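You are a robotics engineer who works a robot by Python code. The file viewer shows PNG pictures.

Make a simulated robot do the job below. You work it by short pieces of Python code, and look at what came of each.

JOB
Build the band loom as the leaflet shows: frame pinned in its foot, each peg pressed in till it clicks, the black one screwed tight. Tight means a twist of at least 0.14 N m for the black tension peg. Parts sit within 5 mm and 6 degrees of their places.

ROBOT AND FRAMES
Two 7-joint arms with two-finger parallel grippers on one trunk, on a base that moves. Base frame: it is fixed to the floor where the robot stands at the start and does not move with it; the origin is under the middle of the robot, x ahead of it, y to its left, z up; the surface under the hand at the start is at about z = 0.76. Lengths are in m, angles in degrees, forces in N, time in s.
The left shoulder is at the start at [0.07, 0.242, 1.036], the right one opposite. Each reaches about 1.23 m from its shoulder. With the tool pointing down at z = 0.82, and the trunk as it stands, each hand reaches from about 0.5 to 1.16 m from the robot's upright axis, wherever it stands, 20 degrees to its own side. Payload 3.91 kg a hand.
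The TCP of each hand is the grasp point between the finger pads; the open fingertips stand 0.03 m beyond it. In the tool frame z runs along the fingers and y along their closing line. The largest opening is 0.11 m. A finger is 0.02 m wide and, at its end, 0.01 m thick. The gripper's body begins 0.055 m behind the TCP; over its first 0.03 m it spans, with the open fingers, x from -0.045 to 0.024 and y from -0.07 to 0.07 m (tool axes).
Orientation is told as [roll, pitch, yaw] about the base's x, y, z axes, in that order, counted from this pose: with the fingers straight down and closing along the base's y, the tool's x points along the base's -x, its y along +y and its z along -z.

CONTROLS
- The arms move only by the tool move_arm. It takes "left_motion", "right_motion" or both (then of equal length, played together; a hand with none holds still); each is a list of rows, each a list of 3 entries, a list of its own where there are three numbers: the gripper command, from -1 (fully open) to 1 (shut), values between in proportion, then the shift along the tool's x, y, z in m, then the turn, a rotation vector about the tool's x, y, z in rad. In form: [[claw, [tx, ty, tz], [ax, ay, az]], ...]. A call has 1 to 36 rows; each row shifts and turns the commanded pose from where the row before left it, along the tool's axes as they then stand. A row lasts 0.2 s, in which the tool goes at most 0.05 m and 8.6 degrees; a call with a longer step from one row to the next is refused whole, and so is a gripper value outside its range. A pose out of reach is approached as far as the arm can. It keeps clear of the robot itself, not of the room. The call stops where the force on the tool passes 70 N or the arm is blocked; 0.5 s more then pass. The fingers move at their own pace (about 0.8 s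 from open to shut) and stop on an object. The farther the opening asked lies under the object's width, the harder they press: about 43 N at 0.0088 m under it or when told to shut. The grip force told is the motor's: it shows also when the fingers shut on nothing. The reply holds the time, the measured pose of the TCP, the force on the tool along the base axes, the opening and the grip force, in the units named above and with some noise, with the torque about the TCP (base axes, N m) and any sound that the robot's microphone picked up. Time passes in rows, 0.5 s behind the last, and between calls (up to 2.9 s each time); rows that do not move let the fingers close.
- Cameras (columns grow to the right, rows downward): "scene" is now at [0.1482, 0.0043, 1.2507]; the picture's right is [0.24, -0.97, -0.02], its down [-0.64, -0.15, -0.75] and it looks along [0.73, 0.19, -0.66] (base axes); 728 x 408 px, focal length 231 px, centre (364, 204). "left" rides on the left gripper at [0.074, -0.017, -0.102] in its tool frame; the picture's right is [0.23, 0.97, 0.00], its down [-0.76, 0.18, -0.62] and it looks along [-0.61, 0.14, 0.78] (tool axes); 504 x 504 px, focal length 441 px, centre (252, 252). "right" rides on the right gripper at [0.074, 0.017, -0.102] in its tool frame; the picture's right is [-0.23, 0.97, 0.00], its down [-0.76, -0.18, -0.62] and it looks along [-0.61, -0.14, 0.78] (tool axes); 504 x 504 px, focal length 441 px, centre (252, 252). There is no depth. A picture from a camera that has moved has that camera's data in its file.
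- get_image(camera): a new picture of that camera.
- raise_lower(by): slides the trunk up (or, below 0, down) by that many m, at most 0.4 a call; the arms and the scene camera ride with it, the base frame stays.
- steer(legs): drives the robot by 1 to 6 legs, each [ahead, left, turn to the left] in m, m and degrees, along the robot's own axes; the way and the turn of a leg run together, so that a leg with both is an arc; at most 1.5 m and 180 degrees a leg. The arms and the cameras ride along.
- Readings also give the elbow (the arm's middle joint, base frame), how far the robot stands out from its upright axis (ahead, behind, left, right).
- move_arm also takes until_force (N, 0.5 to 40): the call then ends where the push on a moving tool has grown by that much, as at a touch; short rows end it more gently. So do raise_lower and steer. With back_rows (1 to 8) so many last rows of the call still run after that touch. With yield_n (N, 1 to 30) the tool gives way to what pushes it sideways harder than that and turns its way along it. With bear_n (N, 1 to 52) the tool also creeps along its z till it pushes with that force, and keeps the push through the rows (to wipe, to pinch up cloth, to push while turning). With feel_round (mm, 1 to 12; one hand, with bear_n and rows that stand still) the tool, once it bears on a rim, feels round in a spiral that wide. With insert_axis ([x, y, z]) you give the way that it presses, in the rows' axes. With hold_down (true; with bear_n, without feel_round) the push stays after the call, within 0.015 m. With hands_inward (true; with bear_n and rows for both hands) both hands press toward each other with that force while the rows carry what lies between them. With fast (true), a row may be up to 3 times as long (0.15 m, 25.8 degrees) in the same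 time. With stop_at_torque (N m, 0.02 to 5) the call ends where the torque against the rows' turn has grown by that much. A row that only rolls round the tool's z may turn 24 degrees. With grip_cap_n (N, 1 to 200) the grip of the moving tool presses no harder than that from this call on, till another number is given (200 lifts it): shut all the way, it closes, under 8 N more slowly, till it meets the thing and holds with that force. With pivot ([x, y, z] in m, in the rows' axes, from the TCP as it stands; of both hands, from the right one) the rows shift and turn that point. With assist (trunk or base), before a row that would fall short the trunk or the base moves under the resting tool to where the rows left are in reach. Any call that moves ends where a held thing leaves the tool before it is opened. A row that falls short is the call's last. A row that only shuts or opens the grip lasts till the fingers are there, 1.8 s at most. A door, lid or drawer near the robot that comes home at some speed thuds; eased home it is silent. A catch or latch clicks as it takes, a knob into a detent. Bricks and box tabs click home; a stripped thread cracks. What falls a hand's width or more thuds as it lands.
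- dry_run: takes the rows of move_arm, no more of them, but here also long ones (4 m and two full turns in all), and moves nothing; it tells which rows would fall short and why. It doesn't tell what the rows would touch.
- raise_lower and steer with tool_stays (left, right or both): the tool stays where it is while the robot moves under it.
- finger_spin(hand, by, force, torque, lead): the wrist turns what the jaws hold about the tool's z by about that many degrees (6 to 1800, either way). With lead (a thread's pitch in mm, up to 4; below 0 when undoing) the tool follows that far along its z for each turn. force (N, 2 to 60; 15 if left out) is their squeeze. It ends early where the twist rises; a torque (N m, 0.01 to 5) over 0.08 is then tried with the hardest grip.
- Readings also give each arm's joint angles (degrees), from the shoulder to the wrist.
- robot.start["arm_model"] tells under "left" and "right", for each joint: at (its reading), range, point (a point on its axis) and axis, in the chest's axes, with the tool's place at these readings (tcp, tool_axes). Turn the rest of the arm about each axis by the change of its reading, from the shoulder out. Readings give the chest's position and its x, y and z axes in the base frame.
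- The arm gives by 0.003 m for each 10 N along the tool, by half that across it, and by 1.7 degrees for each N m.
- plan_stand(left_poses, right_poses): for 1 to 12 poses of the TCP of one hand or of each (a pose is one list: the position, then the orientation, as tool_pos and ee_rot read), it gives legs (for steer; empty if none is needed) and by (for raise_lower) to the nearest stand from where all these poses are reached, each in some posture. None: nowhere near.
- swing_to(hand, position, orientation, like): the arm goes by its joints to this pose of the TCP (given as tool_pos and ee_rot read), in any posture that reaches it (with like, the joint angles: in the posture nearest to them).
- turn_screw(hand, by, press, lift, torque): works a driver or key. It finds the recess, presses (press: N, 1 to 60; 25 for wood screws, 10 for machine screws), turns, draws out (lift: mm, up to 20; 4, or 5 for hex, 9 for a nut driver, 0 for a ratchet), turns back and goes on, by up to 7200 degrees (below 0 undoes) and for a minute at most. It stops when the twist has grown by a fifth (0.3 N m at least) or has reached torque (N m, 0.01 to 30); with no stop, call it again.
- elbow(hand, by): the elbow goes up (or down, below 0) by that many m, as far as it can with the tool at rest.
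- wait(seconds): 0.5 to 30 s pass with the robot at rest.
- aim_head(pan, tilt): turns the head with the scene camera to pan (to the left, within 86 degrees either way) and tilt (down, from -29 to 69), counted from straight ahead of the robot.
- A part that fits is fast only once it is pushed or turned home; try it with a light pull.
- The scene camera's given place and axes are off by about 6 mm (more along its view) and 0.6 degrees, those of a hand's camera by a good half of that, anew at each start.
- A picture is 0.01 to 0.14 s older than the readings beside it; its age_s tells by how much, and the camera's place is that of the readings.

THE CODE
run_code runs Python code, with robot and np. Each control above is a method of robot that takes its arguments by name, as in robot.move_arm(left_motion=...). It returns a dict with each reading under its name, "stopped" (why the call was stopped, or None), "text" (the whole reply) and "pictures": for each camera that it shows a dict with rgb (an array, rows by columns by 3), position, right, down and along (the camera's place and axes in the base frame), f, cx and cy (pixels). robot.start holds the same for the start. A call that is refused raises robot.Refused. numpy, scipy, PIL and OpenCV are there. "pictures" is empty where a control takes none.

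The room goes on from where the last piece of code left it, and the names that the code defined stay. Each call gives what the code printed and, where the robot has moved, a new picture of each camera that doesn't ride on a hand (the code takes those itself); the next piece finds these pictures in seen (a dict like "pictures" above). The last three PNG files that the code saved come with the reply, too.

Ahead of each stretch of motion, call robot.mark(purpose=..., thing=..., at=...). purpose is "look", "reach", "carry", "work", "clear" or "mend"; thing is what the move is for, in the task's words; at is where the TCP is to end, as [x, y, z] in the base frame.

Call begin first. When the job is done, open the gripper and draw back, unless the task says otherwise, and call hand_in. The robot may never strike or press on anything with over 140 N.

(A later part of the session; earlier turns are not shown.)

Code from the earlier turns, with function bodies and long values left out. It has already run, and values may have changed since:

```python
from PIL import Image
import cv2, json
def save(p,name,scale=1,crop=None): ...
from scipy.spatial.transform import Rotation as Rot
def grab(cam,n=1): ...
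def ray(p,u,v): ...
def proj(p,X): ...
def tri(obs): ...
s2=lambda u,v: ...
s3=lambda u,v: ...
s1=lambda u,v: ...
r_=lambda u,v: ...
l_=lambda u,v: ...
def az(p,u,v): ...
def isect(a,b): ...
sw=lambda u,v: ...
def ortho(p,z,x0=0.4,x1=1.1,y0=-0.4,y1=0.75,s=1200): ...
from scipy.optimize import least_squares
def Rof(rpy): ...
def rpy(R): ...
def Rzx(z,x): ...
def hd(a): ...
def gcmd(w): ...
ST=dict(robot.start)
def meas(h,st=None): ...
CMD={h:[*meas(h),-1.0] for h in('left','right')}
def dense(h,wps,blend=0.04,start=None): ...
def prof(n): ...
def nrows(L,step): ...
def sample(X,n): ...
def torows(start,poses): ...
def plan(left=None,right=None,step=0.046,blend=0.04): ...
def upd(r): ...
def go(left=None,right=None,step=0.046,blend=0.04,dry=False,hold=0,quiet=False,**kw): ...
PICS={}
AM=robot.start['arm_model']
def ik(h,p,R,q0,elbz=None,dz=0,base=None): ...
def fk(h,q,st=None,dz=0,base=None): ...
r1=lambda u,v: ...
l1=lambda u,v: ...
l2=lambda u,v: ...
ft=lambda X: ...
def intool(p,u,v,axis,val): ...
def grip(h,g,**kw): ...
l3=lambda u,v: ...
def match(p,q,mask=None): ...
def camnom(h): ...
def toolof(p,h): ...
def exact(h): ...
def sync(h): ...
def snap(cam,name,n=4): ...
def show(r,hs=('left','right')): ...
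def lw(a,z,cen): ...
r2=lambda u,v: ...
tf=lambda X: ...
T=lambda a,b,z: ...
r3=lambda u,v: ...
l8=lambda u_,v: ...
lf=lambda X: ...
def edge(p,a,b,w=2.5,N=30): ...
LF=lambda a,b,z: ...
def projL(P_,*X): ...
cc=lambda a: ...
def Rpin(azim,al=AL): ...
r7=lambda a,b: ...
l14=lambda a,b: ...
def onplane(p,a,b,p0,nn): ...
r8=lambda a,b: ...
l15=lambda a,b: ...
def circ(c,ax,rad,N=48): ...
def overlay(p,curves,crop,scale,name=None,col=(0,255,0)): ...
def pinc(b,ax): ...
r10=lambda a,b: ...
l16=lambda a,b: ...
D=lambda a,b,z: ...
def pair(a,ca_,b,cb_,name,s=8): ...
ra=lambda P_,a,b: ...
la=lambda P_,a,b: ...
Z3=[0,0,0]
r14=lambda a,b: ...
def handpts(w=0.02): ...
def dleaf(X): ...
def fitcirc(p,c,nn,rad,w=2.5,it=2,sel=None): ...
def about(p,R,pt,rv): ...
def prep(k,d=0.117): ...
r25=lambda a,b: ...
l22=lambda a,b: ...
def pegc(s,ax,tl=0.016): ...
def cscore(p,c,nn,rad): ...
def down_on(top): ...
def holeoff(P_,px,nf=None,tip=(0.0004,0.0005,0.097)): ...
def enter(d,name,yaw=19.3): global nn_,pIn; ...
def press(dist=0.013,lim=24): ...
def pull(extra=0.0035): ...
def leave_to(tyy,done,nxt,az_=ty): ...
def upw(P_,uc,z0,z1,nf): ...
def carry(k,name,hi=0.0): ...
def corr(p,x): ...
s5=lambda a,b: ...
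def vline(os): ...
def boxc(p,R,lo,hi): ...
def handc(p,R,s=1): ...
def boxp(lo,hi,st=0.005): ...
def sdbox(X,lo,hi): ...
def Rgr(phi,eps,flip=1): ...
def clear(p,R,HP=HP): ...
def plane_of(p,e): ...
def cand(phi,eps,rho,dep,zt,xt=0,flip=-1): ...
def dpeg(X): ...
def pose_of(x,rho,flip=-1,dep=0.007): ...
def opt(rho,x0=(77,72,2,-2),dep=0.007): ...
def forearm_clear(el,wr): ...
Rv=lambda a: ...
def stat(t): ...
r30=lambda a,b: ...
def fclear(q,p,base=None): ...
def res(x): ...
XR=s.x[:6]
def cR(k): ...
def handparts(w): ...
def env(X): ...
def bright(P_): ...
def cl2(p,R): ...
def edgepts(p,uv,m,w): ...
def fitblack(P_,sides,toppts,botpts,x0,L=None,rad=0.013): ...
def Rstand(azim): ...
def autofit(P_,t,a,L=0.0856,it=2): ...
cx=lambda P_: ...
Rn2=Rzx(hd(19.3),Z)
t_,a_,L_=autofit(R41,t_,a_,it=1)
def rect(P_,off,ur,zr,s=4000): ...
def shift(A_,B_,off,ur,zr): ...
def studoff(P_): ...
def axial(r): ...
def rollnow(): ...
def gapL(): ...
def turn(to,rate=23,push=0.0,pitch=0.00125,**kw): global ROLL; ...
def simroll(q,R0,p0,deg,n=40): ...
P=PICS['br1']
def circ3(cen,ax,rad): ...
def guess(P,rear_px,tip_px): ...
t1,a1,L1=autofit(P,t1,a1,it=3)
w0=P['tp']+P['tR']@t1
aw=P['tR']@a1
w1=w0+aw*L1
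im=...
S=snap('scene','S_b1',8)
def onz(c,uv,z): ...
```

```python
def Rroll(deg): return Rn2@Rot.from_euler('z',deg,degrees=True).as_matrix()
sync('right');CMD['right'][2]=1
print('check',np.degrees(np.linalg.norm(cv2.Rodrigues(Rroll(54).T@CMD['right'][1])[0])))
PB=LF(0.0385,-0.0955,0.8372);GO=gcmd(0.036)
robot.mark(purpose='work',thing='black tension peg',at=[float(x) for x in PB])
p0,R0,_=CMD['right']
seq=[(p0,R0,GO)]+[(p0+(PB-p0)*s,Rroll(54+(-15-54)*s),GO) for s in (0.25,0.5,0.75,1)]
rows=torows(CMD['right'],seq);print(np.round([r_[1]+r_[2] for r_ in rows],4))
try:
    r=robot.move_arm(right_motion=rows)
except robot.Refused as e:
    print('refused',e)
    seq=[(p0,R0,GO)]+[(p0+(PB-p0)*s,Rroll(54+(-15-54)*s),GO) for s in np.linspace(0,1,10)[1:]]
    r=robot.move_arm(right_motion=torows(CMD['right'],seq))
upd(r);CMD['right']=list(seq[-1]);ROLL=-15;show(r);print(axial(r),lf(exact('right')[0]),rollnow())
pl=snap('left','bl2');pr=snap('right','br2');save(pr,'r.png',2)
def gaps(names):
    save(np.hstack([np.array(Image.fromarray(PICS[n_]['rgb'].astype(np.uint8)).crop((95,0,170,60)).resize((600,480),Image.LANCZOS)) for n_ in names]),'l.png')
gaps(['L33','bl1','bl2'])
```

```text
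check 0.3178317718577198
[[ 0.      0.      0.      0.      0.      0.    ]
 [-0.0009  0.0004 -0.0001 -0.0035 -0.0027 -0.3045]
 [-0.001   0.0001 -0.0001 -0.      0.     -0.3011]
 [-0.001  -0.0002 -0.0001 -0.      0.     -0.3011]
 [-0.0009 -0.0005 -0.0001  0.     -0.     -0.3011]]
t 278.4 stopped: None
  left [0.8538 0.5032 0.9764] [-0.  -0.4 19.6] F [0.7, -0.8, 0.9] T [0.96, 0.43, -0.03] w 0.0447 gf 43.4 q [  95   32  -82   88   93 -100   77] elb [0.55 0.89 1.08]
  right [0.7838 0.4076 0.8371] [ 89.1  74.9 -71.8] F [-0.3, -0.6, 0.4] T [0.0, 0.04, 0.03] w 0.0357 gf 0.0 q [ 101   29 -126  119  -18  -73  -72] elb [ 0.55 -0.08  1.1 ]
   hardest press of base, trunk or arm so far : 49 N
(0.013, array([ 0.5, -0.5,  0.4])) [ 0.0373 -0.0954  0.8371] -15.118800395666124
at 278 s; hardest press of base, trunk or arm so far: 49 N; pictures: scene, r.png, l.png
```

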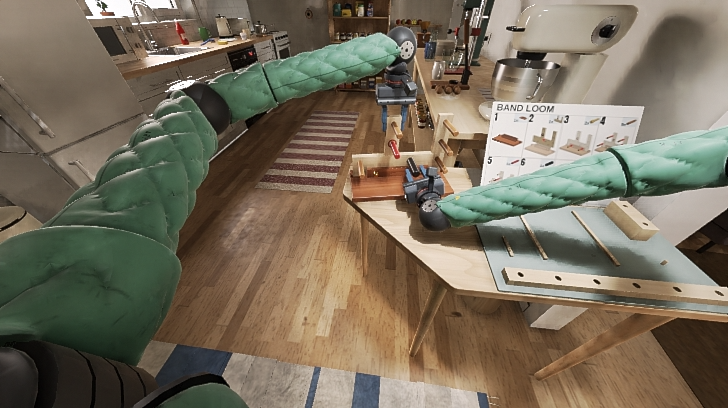

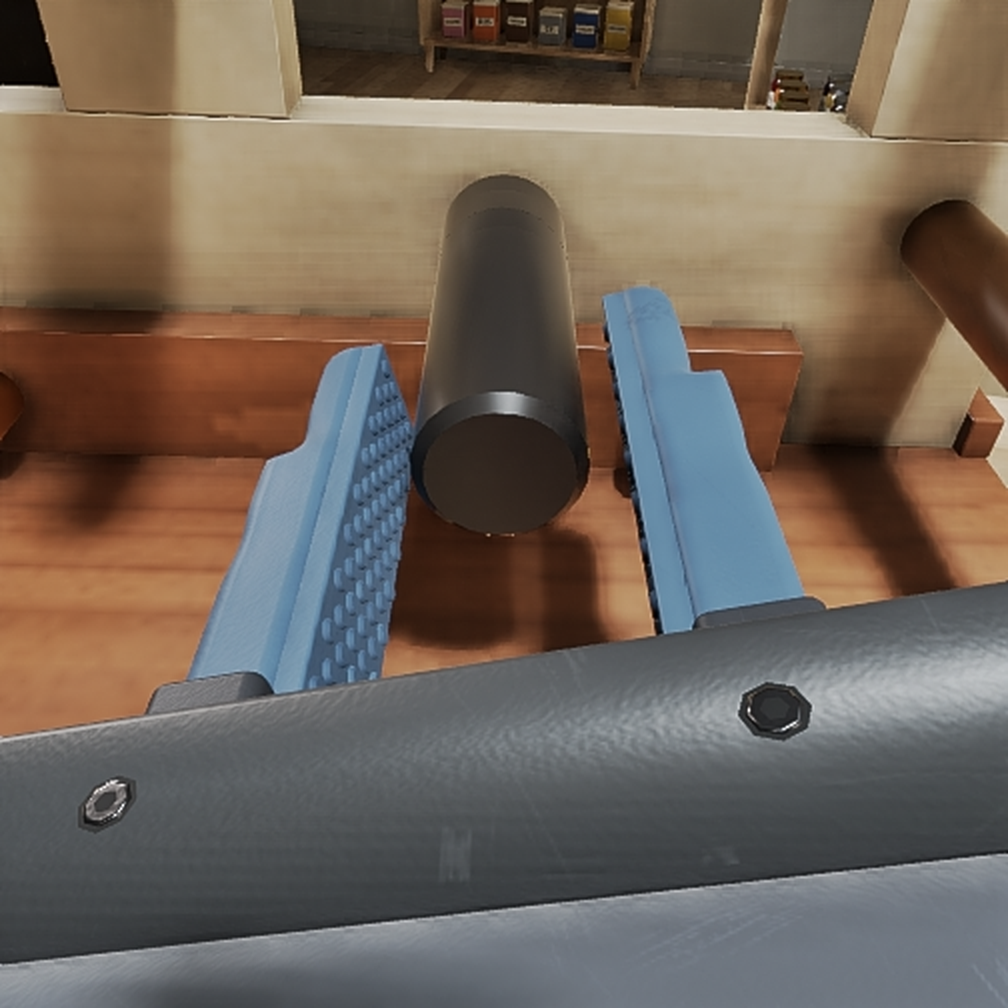

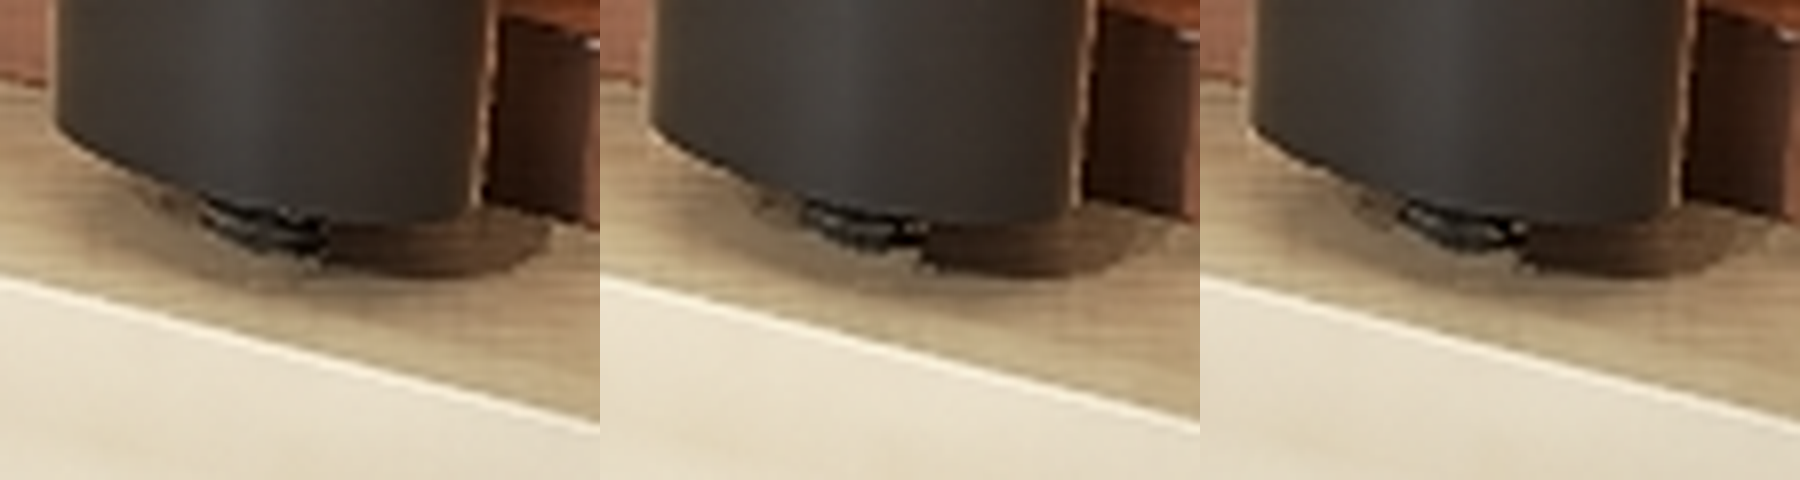

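```python
def roll(to,g,rate=23,dn=0.0,pre=None,**kw):
    global ROLL
    k=int(np.ceil(abs(to-ROLL)/rate));a=np.radians(to-ROLL)/k
    rows=([[pre,Z3,Z3]] if pre is not None else [])+[[g,[0,0,dn/k],[0,0,a]]]*k
    r=robot.move_arm(right_motion=rows,**kw);upd(r)
    if r['stopped']:
        ROLL=rollnow();sync('right');CMD['right'][2]=g
    else:
        CMD['right']=[CMD['right'][0]+CMD['right'][1][:,2]*dn,CMD['right'][1]@Rot.from_euler('z',to-ROLL,degrees=True).as_matrix(),g];ROLL=to
    print('t',r['time'],r['stopped'],r.get('heard'),'roll',round(rollnow(),1),'twist,F',axial(r),'w',r['right_gripper_width'],'gf',r['right_finger_force'],'tcp',lf(exact('right')[0]),'elb',r['right_elbow'][2],'| L',r['left_force'],r['left_wrist_torque']);return r
robot.mark(purpose='work',thing='black tension peg',at=[float(x) for x in PB])
r=roll(40,1,pre=1,dn=0.0006,grip_cap_n=10)
if not r['stopped'] and r['right_elbow'][2]>1.05:
    r=roll(95,1,dn=0.0003)
pl=snap('left','bl3');pr=snap('right','br3');save(pr,'r.png',2);gaps(['L33','bl2','bl3'])
```

```text
t 280.6 None None roll 39.9 twist,F (0.025, array([-5.7,  0.3,  3.3])) w 0.025 gf 12.3 tcp [ 0.0367 -0.0942  0.837 ] elb 0.9844 | L [-2.6, -1.0, 0.4] [-0.58, -0.15, -0.03]
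at 281 s; hardest press of base, trunk or arm so far: 49 N; pictures: scene, r.png, l.png
```

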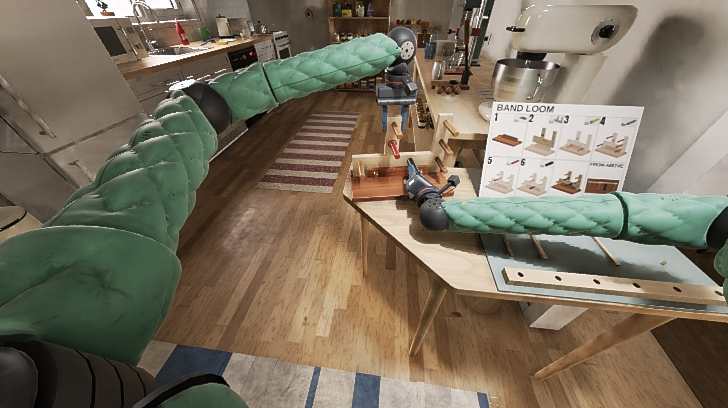

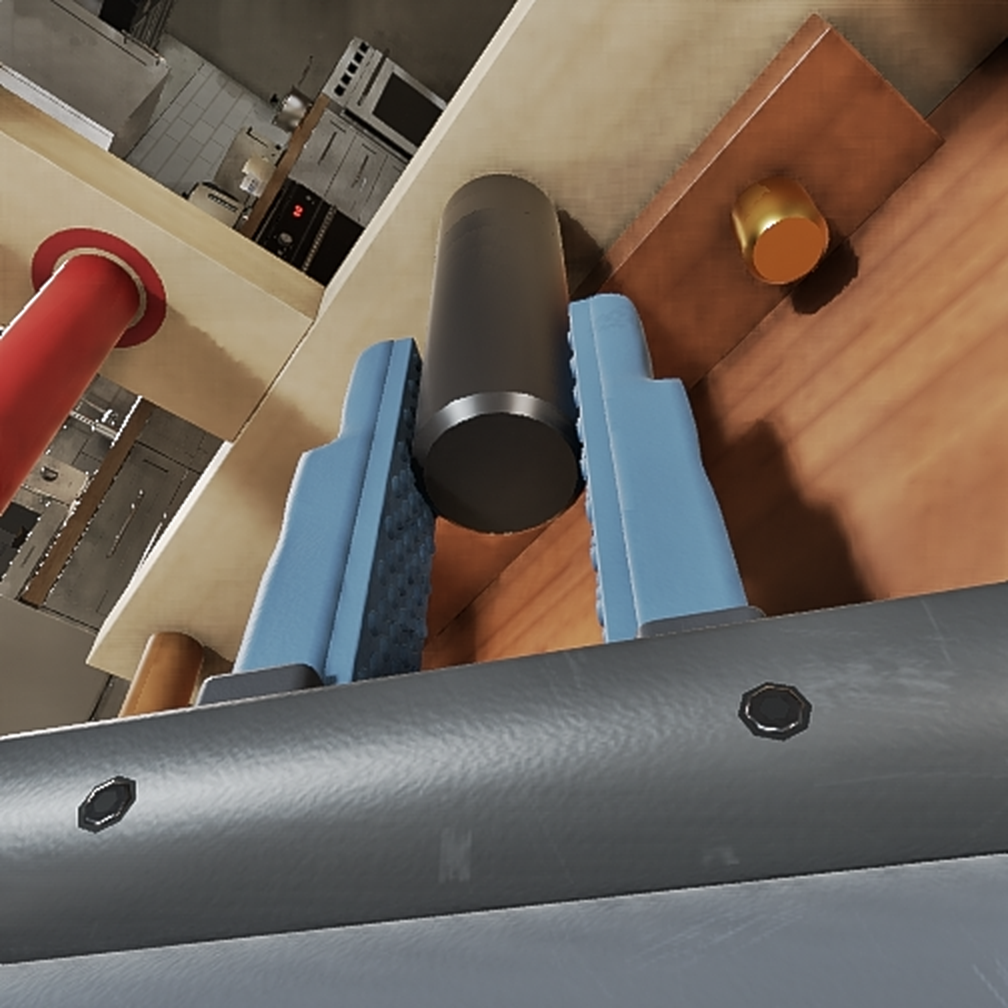

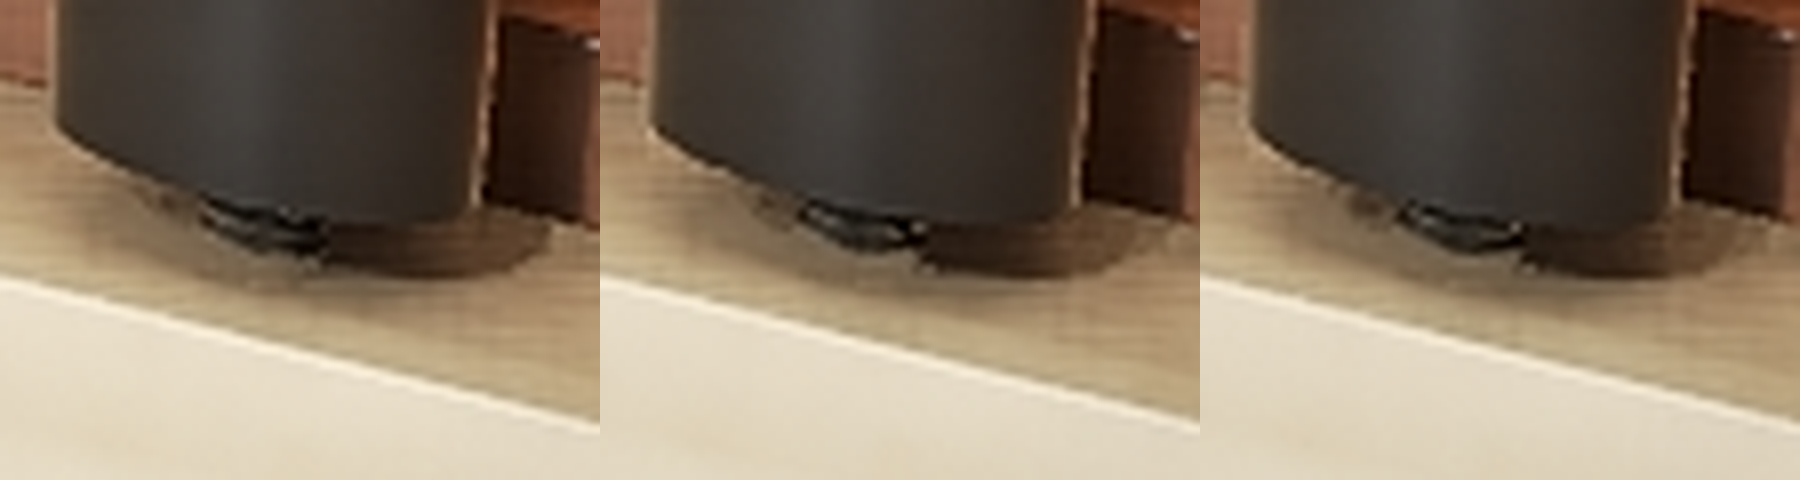

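```python
def back(to,d=np.zeros(3),g=None,rate=23):
    global ROLL
    g=GO if g is None else g
    p0,R0,_=CMD['right'];k=int(np.ceil(abs(to-ROLL)/rate))
    seq=[(p0,R0,g)]+[(p0+d*s,R0@Rot.from_euler('z',(to-ROLL)*s,degrees=True).as_matrix(),g) for s in np.linspace(0,1,k+1)[1:]]
    r=robot.move_arm(right_motion=torows(CMD['right'],seq));upd(r);CMD['right']=list(seq[-1]);ROLL=to
    if r['stopped']: ROLL=rollnow();sync('right')
    print('t',r['time'],r['stopped'],r.get('heard'),'roll',round(rollnow(),1),'twist,F',axial(r),'w',r['right_gripper_width'],'tcp',lf(exact('right')[0]),'elb',r['right_elbow'][2],np.round(r['right_joint angles']));return r
print(np.round(ST['right_joint angles']))
robot.mark(purpose='work',thing='black tension peg',at=[float(x) for x in PB])
r=back(-55,D(-0.0008,0,0.0003))
pr=snap('right','br4');save(pr,'r.png',2)
```

```text
[  86.   36. -108.  119.  -21.  -67.  -33.]
t 283.6 None None roll -55.2 twist,F (-0.041, array([-0.4, -0.5, -0.4])) w 0.0358 tcp [ 0.0383 -0.0955  0.8372] elb 1.1064 [ 102.   29. -127.  119.  -18.  -73. -112.]
at 284 s; hardest press of base, trunk or arm so far: 49 N; pictures: scene, r.png
```

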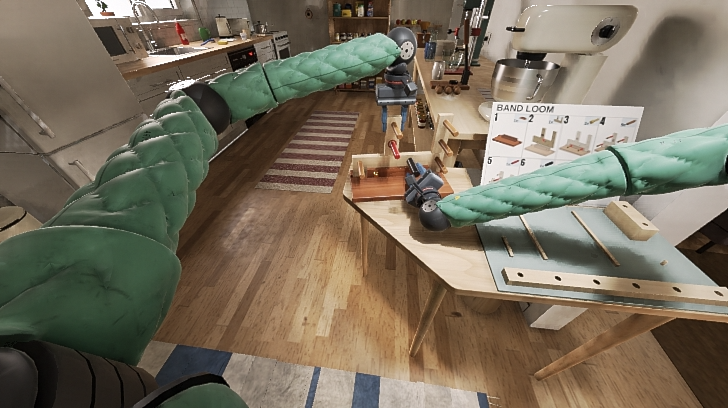

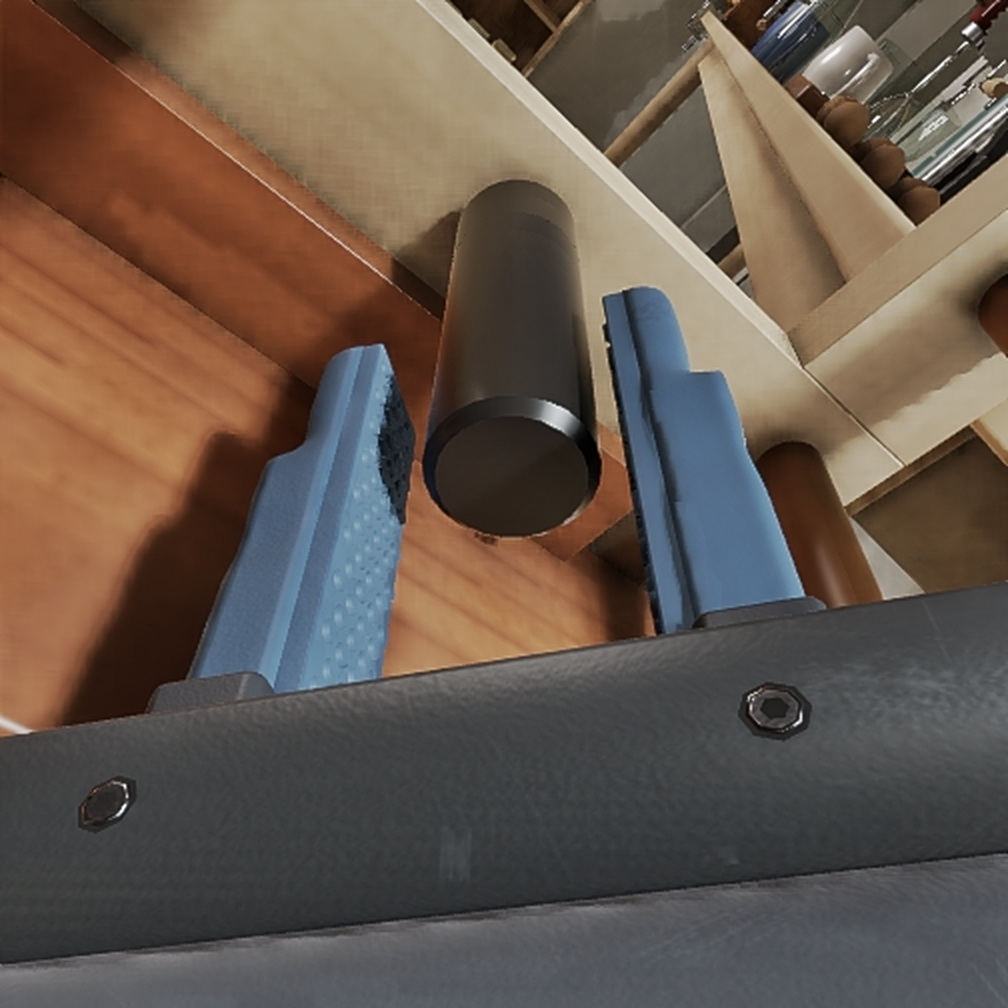

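```python
robot.mark(purpose='work',thing='black tension peg',at=[float(x) for x in PB])
p0,R0,_=CMD['right'];seq=[(p0+D(0.0003,0.0003,0.0009),R0,1)]
r=robot.move_arm(right_motion=torows(CMD['right'],seq));upd(r);CMD['right']=list(seq[-1]);print(axial(r),r['right_gripper_width'],r['right_finger_force'])
r=robot.finger_spin(hand='right',by=90,force=12,lead=1.25);upd(r);print(r['text']);print(rollnow(),lf(exact('right')[0]))
pl=snap('left','bl5');pr=snap('right','br5');save(pr,'r.png',2);gaps(['L33','bl3','bl5'])
```

```text
(0.062, array([2.3, 0.2, 2.2])) 0.025 11.6
time: 289.4
left_tool_pos: [0.8532, 0.5037, 0.9757]
left_ee_rot: [0.0, -0.5, 19.6]
left_force: [-1.6, 7.3, 4.4]
left_mean force: [0.3, 0.65, 0.15]
left_wrist_torque: [0.11, -0.13, 0.22]
left_gripper_width: 0.0447
left_finger_force: 43.2
left_joint angles: [95.0, 31.1, -82.5, 87.8, 93.0, -100.1, 76.7]
left_elbow: [0.5497, 0.8912, 1.0764]
right_tool_pos: [0.7899, 0.4028, 0.8489]
right_ee_rot: [-91.6, 55.3, 107.6]
right_force: [0.1, 0.5, 0.3]
right_mean force: [-0.19, 0.64, 0.2]
right_wrist_torque: [0.0, 0.02, -0.01]
right_gripper_width: 0.0389
right_finger_force: 0.1
right_joint angles: [67.2, 38.2, -85.5, 118.9, -21.7, -61.3, -54.7]
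right_elbow: [0.4838, -0.1478, 0.8586]
the right forearm leant on something, up to 239 N
trunk travel left (down, up): [-0.474, 0.466]
robot x, y, heading: [0.0005, 0.405, 0.0]
stands out: [0.913, 0.27, 0.582, 0.625]
chest position: [0.006, 0.4057, 1.0327]
chest axes: [[1.0, 0.0012, -0.0062], [-0.0012, 1.0, -0.0034], [0.0062, 0.0034, 1.0]]
head pan, tilt: [13.7, 40.9]
hardest press of base, trunk or arm so far: 220 N
stops so far: 3, the hardest at 99 N
stopped: the arm was blocked; the commanded pose is now the measured one
fingers rolled: 90.0
strokes: 2
34.74278376157877 [ 0.0432 -0.0917  0.8489]
at 289 s; hardest press of base, trunk or arm so far: 220 N; pictures: scene, r.png, l.png
```

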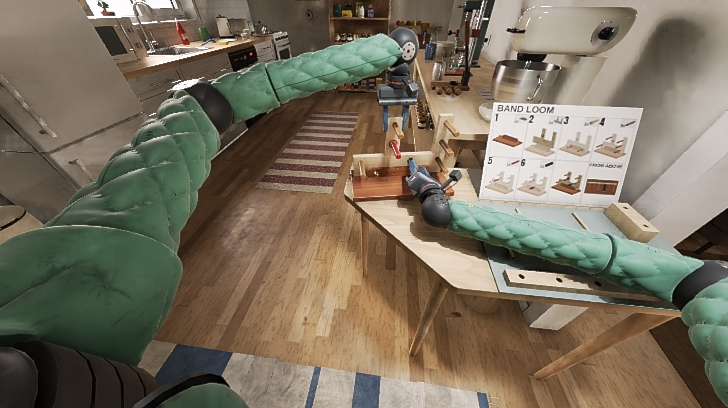

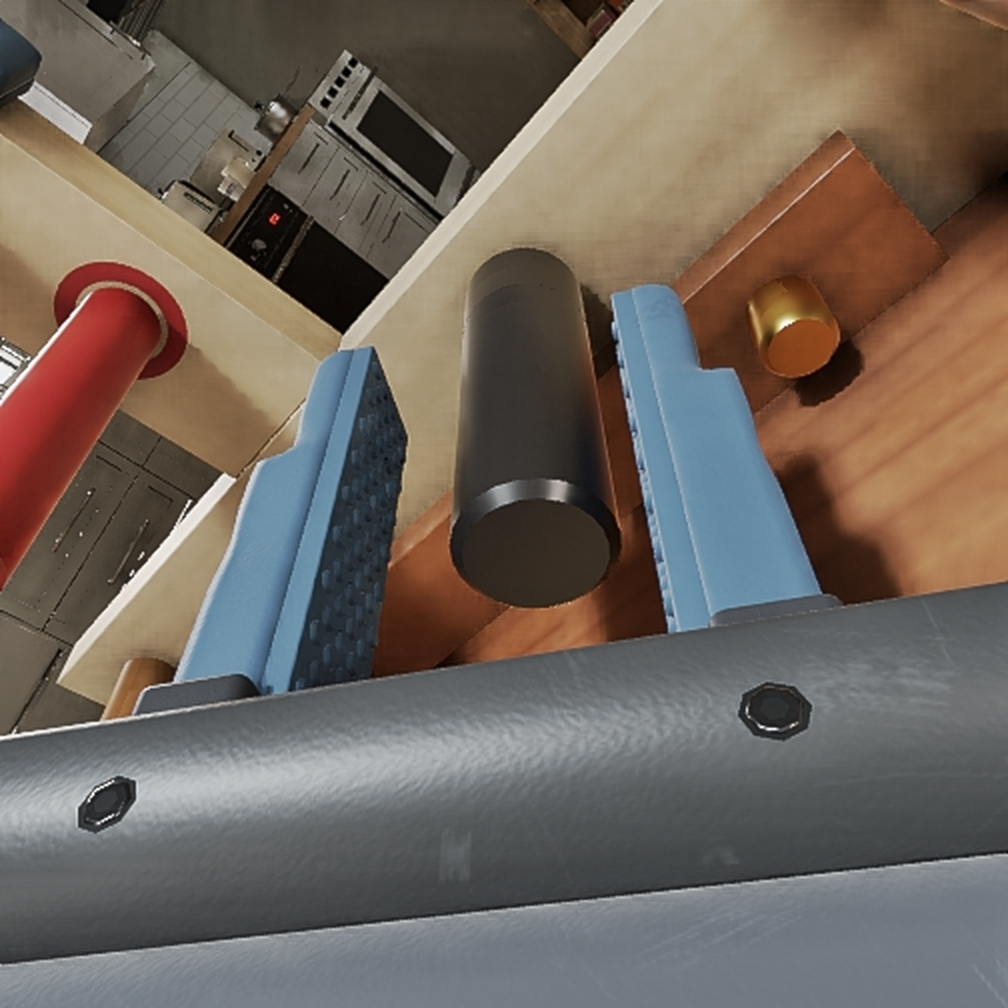

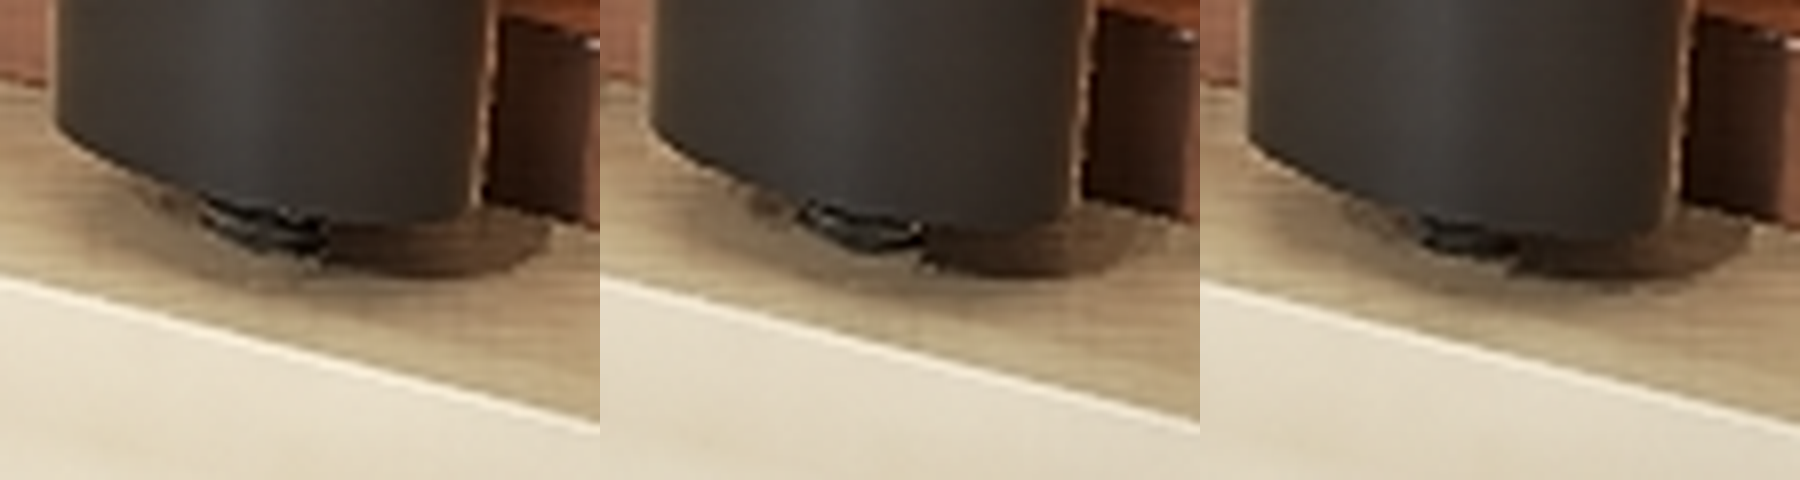

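```python
robot.mark(purpose='mend',thing='black tension peg',at=[float(x) for x in exact('right')[0]])
r=robot.elbow(hand='right',by=0.2);upd(r);show(r);print(axial(r),lf(exact('right')[0]),rollnow())
sync('right');CMD['right'][2]=gcmd(0.039);ROLL=rollnow()
S2=snap('scene','S_b2',8)
a=np.array(Image.fromarray(PICS['S_b1']['rgb'].astype(np.uint8)).crop((330,90,728,340)).resize((1194,750),Image.LANCZOS))
b=np.array(Image.fromarray(S2['rgb'].astype(np.uint8)).crop((330,90,728,340)).resize((1194,750),Image.LANCZOS))
save(np.vstack([a,b]),'s.png')
pr=snap('right','br6');save(pr,'r.png',2)
```

```text
t 291.4 stopped: None
  left [0.8525 0.5028 0.9765] [ 0.1 -0.8 19.7] F [-0.8, 4.4, 1.9] T [-0.04, -0.12, 0.06] w 0.0447 gf 43.2 q [  95   32  -82   89   93 -100   77] elb [0.55 0.89 1.08]
  right [0.7893 0.4039 0.8495] [-91.2  55.3 107.9] F [0.1, 0.3, -0.2] T [-0.06, 0.01, -0.01] w 0.0389 gf 0.1 q [  95   33 -118  119  -19  -71  -29] elb [ 0.54 -0.11  1.06]
   the right forearm leant on something, up to 48 N : 
   hardest press of base, trunk or arm so far : 220 N
(-0.053, array([-0.3,  0.2, -0.2])) [ 0.0427 -0.0915  0.8495] 34.71187709991366
at 291 s; hardest press of base, trunk or arm so far: 220 N; pictures: scene, s.png, r.png
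```

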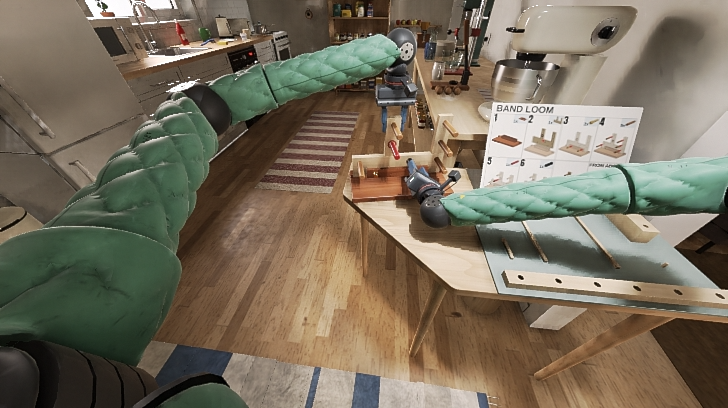

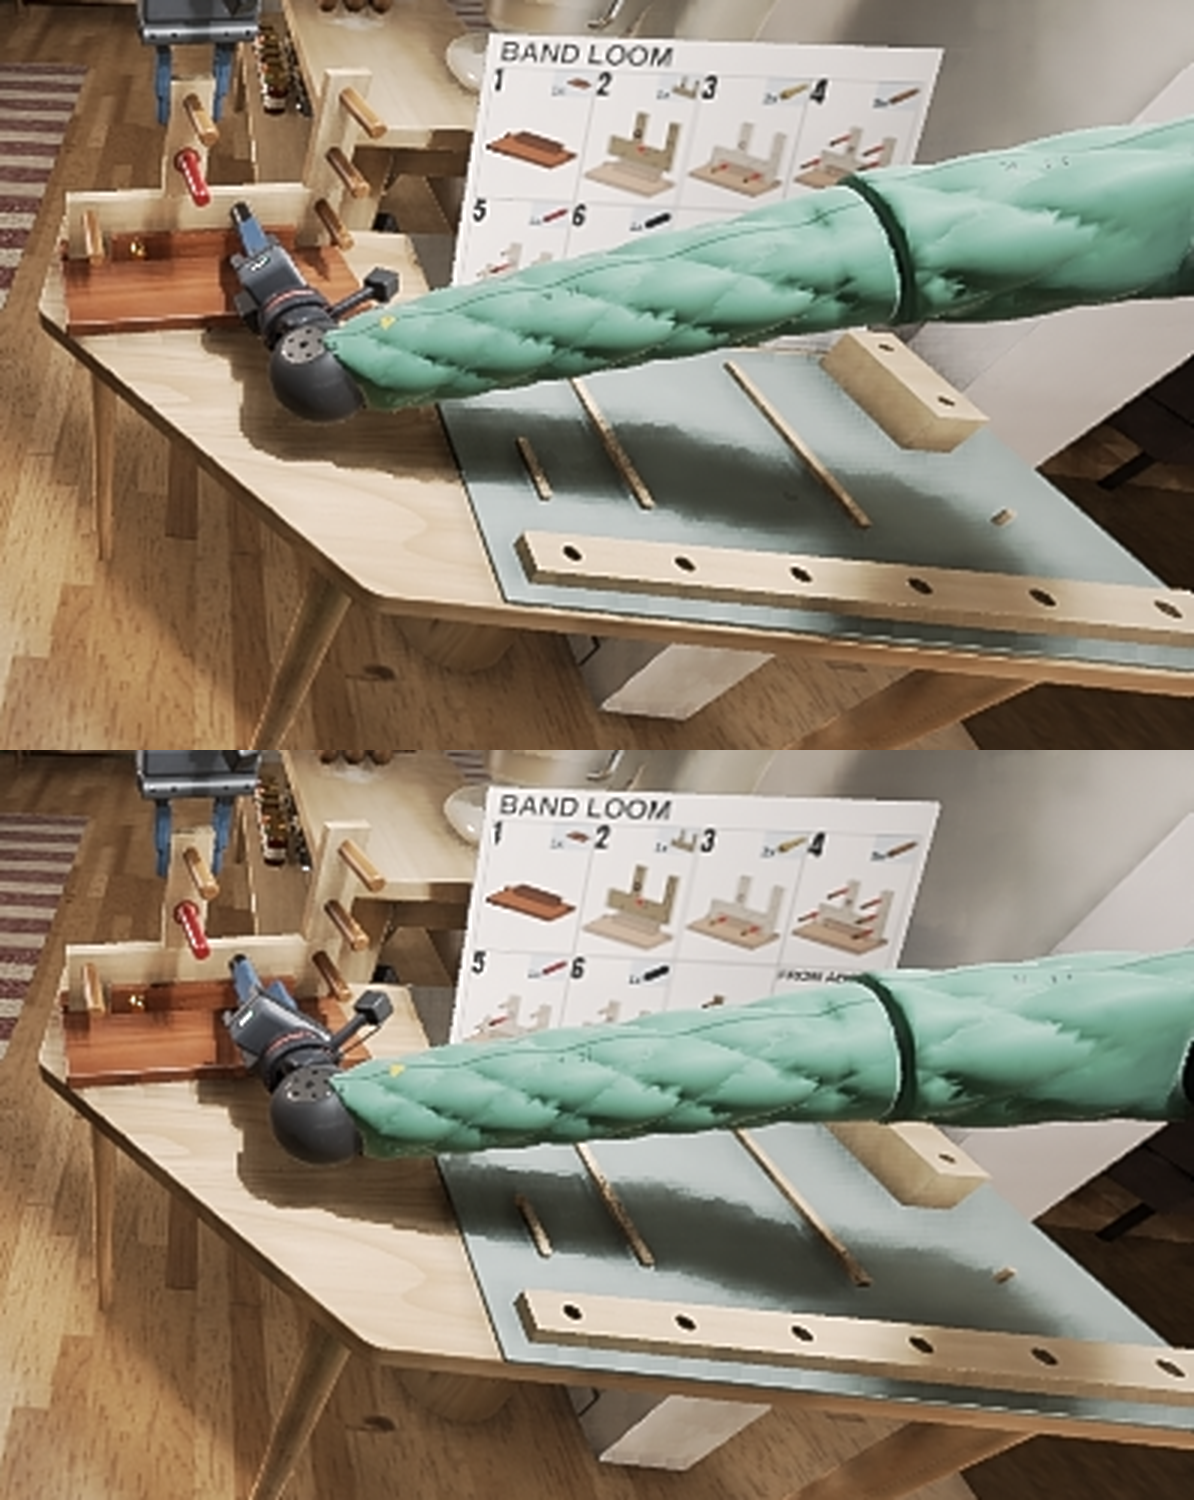

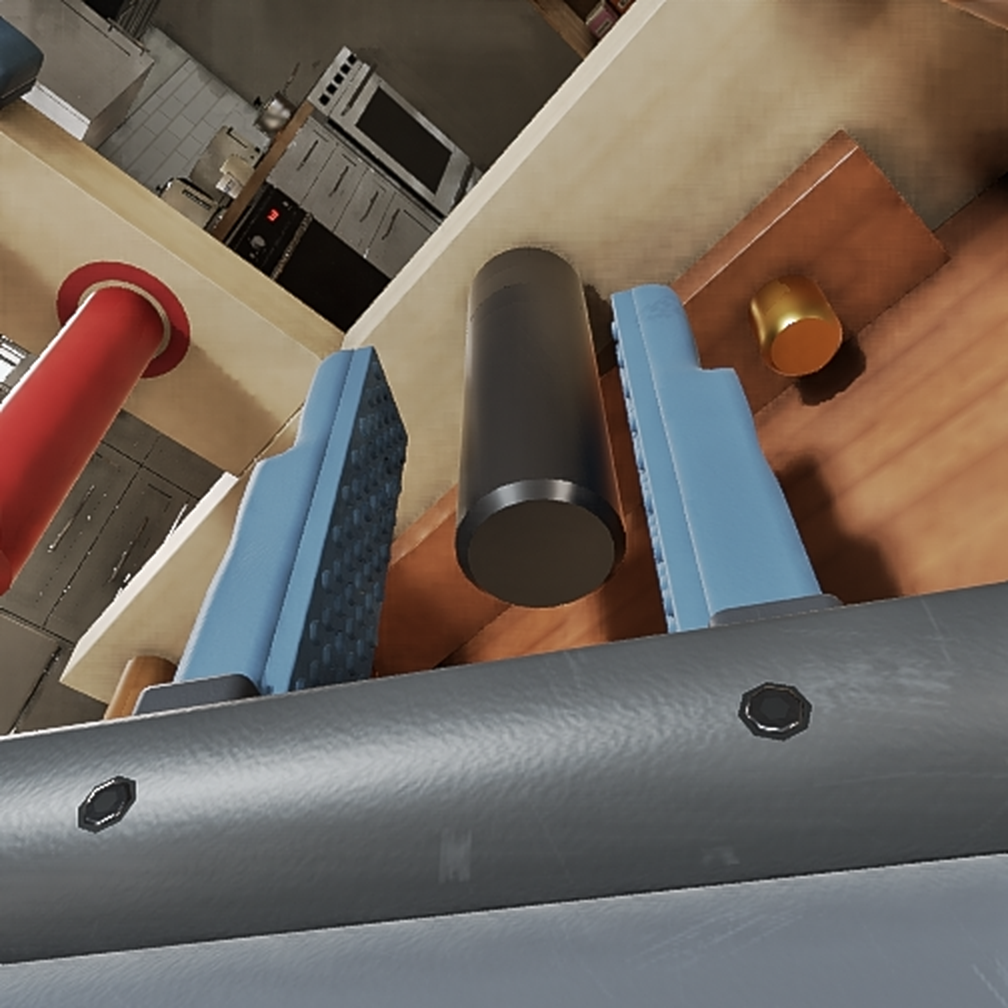

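```python
def simpath(h,q,targets,margin=20):
    q=np.array(q,float);lo,hi=np.array(AM[h]['range']).T;zmin=9
    for (pt,Rt,dz) in targets:
        for it in range(2):
            a,B,pts=fk(h,q,dz=dz);J=np.zeros((6,7))
            for j in range(7):
                qq=q.copy();qq[j]+=0.01;a2,B2,_=fk(h,qq,dz=dz);J[:3,j]=(a2-a)/0.01;J[3:,j]=cv2.Rodrigues(B2@B.T)[0].ravel()/0.01
            e=np.r_[pt-a,cv2.Rodrigues(Rt@B.T)[0].ravel()];dq=np.linalg.pinv(J)@e
            bad=((q+dq<lo+margin)&(dq<0))|((q+dq>hi-margin)&(dq>0))
            if bad.sum()==1 and not bad[3]:
                J[:,bad]=0;dq=np.linalg.pinv(J)@e
            q+=dq
        zmin=min(zmin,fk(h,q,dz=dz)[2][3][2])
    return q,fk(h,q,dz=dz)[2][3],zmin
qr=np.array(ST['right_joint angles']);p0,R0,_=fk('right',qr);ql=np.array(ST['left_joint angles']);pL,RL,_=fk('left',ql)
Rz=lambda d:Rot.from_euler('z',d,degrees=True).as_matrix()
for DZ in (0,0.15,0.25,0.32):
    q,e,zm=simpath('right',qr,[(p0,R0,z) for z in np.linspace(0,DZ,15)]);print('DZ',DZ,'right',q.round(),e.round(2),round(zm,2))
    q2,e2,zm2=simpath('left',ql,[(pL,RL,z) for z in np.linspace(0,DZ,15)],margin=3);print('     left',q2.round(),e2.round(2))
    ro=35
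    for to in (-50,50,-50,50,-60,60,-60,100):
        q,e,zm=simpath('right',q,[(p0,R0@Rz(x-35),DZ) for x in np.linspace(ro,to,25)]);ro=to;print('     roll',to,q.round(),e.round(2))
```

```text
DZ 0 right [  95.   33. -118.  119.  -19.  -71.  -29.] [ 0.55 -0.11  1.06] 1.06
     left [  95.   32.  -82.   89.   93. -100.   77.] [0.56 0.9  1.07]
     roll -50 [ 102.   30. -126.  119.  -18.  -73. -107.] [ 0.56 -0.08  1.11]
     roll 50 [ 75.  38. -94. 119. -22. -64. -33.] [ 0.51 -0.14  0.91]
     roll -50 [ 102.   30. -126.  119.  -18.  -73. -107.] [ 0.56 -0.08  1.11]
     roll 50 [ 75.  38. -94. 119. -22. -64. -34.] [ 0.51 -0.14  0.91]
     roll -60 [ 102.   30. -126.  119.  -18.  -73. -117.] [ 0.56 -0.08  1.11]
     roll 60 [ 69.  38. -88. 119. -22. -62. -28.] [ 0.5  -0.14  0.87]
     roll -60 [ 102.   30. -126.  119.  -18.  -73. -117.] [ 0.56 -0.08  1.11]
     roll 100 [ 58.  37. -75. 119. -22. -59.   1.] [ 0.47 -0.13  0.8 ]
DZ 0.15 right [  84.   30. -122.  111.  -31.  -73.  -23.] [ 0.56 -0.08  1.11] 1.06
     left [ 86.  33. -86.  91.  86. -92.  77.] [0.55 0.91 1.15]
     roll -50 [  87.   28. -126.  111.  -30.  -75. -105.] [ 0.57 -0.06  1.13]
     roll 50 [ 64.  36. -98. 111. -37. -62. -25.] [ 0.49 -0.12  0.98]
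     roll -50 [  87.   28. -126.  111.  -30.  -74. -105.] [ 0.57 -0.06  1.13]
     roll 50 [ 64.  36. -98. 111. -37. -62. -25.] [ 0.49 -0.13  0.98]
     roll -60 [  87.   28. -126.  111.  -30.  -74. -115.] [ 0.57 -0.06  1.13]
     roll 60 [ 60.  36. -92. 111. -37. -59. -19.] [ 0.47 -0.13  0.95]
     roll -60 [  87.   28. -126.  111.  -30.  -74. -115.] [ 0.57 -0.06  1.13]
     roll 100 [ 50.  36. -80. 111. -38. -54.  13.] [ 0.44 -0.12  0.89]
DZ 0.25 right [  77.   26. -125.  102.  -38.  -73.  -18.] [ 0.56 -0.05  1.15] 1.06
     left [ 81.  32. -89.  89.  81. -86.  77.] [0.55 0.9  1.21]
     roll -50 [  78.   26. -126.  102.  -37.  -74. -102.] [ 0.57 -0.05  1.16]
     roll 50 [  59.   33. -101.  102.  -46.  -61.  -18.] [ 0.48 -0.1   1.03]
     roll -50 [  78.   26. -126.  102.  -37.  -74. -102.] [ 0.56 -0.05  1.16]
     roll 50 [  59.   33. -100.  102.  -46.  -61.  -18.] [ 0.48 -0.1   1.03]
     roll -60 [  78.   26. -126.  102.  -37.  -74. -112.] [ 0.56 -0.05  1.16]
     roll 60 [ 55.  33. -95. 102. -47. -59. -10.] [ 0.46 -0.11  1.01]
     roll -60 [  78.   26. -126.  102.  -37.  -74. -112.] [ 0.56 -0.05  1.16]
     roll 100 [ 47.  33. -85. 102. -49. -53.  24.] [ 0.43 -0.11  0.96]
DZ 0.32 right [  72.   24. -126.   95.  -42.  -73.  -14.] [ 0.55 -0.03  1.17] 1.06
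     left [ 77.  31. -91.  87.  78. -82.  76.] [0.55 0.89 1.24]
     roll -50 [  73.   24. -127.   95.  -41.  -74.  -98.] [ 0.56 -0.03  1.18]
     roll 50 [  56.   30. -103.   95.  -51.  -61.  -11.] [ 0.48 -0.08  1.07]
     roll -50 [  73.   24. -127.   95.  -41.  -74.  -99.] [ 0.56 -0.03  1.18]
     roll 50 [  56.   30. -103.   95.  -51.  -61.  -12.] [ 0.48 -0.08  1.07]
     roll -60 [  73.   24. -127.   95.  -41.  -74. -109.] [ 0.56 -0.03  1.18]
     roll 60 [ 53.  31. -98.  95. -52. -59.  -4.] [ 0.46 -0.09  1.05]
     roll -60 [  72.   24. -126.   95.  -41.  -74. -109.] [ 0.56 -0.03  1.18]
     roll 100 [ 46.  31. -89.  95. -55. -54.  32.] [ 0.43 -0.09  1.02]
at 291 s; hardest press of base, trunk or arm so far: 220 N; pictures: none, as the robot has not moved
```

```python
def syncm(h,n=8):
    E=[exact(h) for _ in range(n)];CMD[h][0]=np.mean([e[0] for e in E],0);CMD[h][1]=Rot.from_matrix(np.array([e[1] for e in E])).mean().as_matrix();return np.std([e[0] for e in E],0)
print(syncm('right'),syncm('left'))
PB=LF(0.038,-0.0945,0.8383)
robot.mark(purpose='mend',thing='black tension peg',at=[float(x) for x in PB])
p0,R0,g0=CMD['right'];GW=gcmd(0.056)
from scipy.spatial.transform import Slerp
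sl=Slerp([0,1],Rot.from_matrix(np.array([R0,Rroll(0)])))
seq=[(p0+(PB-p0)*s,sl(s**1.3).as_matrix(),GW) for s in np.linspace(0,1,7)[1:]]
rows=torows(CMD['right'],seq)
r=robot.move_arm(right_motion=rows,left_motion=[[gcmd(0.062),Z3,Z3]]*len(rows));upd(r);CMD['right']=list(seq[-1]);CMD['left'][2]=gcmd(0.062);ROLL=0;show(r)
if not r['stopped']:
    r=robot.raise_lower(by=0.16,tool_stays='both');upd(r);show(r);print(lf(exact('right')[0]),r['chest position'])
pr=snap('right','br7');pl=snap('left','bl7');save(np.hstack([pr['rgb'],pl['rgb']]),'r.png',1.5)
```

```text
[0. 0. 0.] [0. 0. 0.]
t 293.6 stopped: None
  left [0.853  0.503  0.9766] [ 0.1 -0.6 19.7] F [0.4, 0.8, -0.8] T [0.0, 0.01, 0.01] w 0.0616 gf 0.0 q [  95   32  -82   89   93 -100   77] elb [0.55 0.9  1.08]
  right [0.7843 0.4081 0.8381] [128.9  89.7 -31.7] F [0.2, -0.2, -0.4] T [0.0, -0.03, 0.01] w 0.0559 gf 0.0 q [ 101   29 -126  119  -18  -73  -57] elb [ 0.55 -0.08  1.11]
   hardest press of base, trunk or arm so far : 220 N
t 296.6 stopped: None
  left [0.8529 0.503  0.9759] [ 0.1 -0.6 19.7] F [-0.4, -0.2, 0.0] T [-0.05, -0.01, -0.02] w 0.0616 gf 0.1 q [ 86  33 -86  91  86 -91  77] elb [0.54 0.91 1.16]
  right [0.784  0.4079 0.8375] [129.   89.7 -31.5] F [0.0, 0.2, 0.2] T [0.04, 0.02, -0.02] w 0.0559 gf 0.1 q [  88   25 -130  110  -30  -76  -51] elb [ 0.57 -0.04  1.16]
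   hardest press of base, trunk or arm so far : 220 N
[ 0.0371 -0.0952  0.8375] [0.012, 0.4016, 1.196]
at 297 s; hardest press of base, trunk or arm so far: 220 N; pictures: scene, r.png
```

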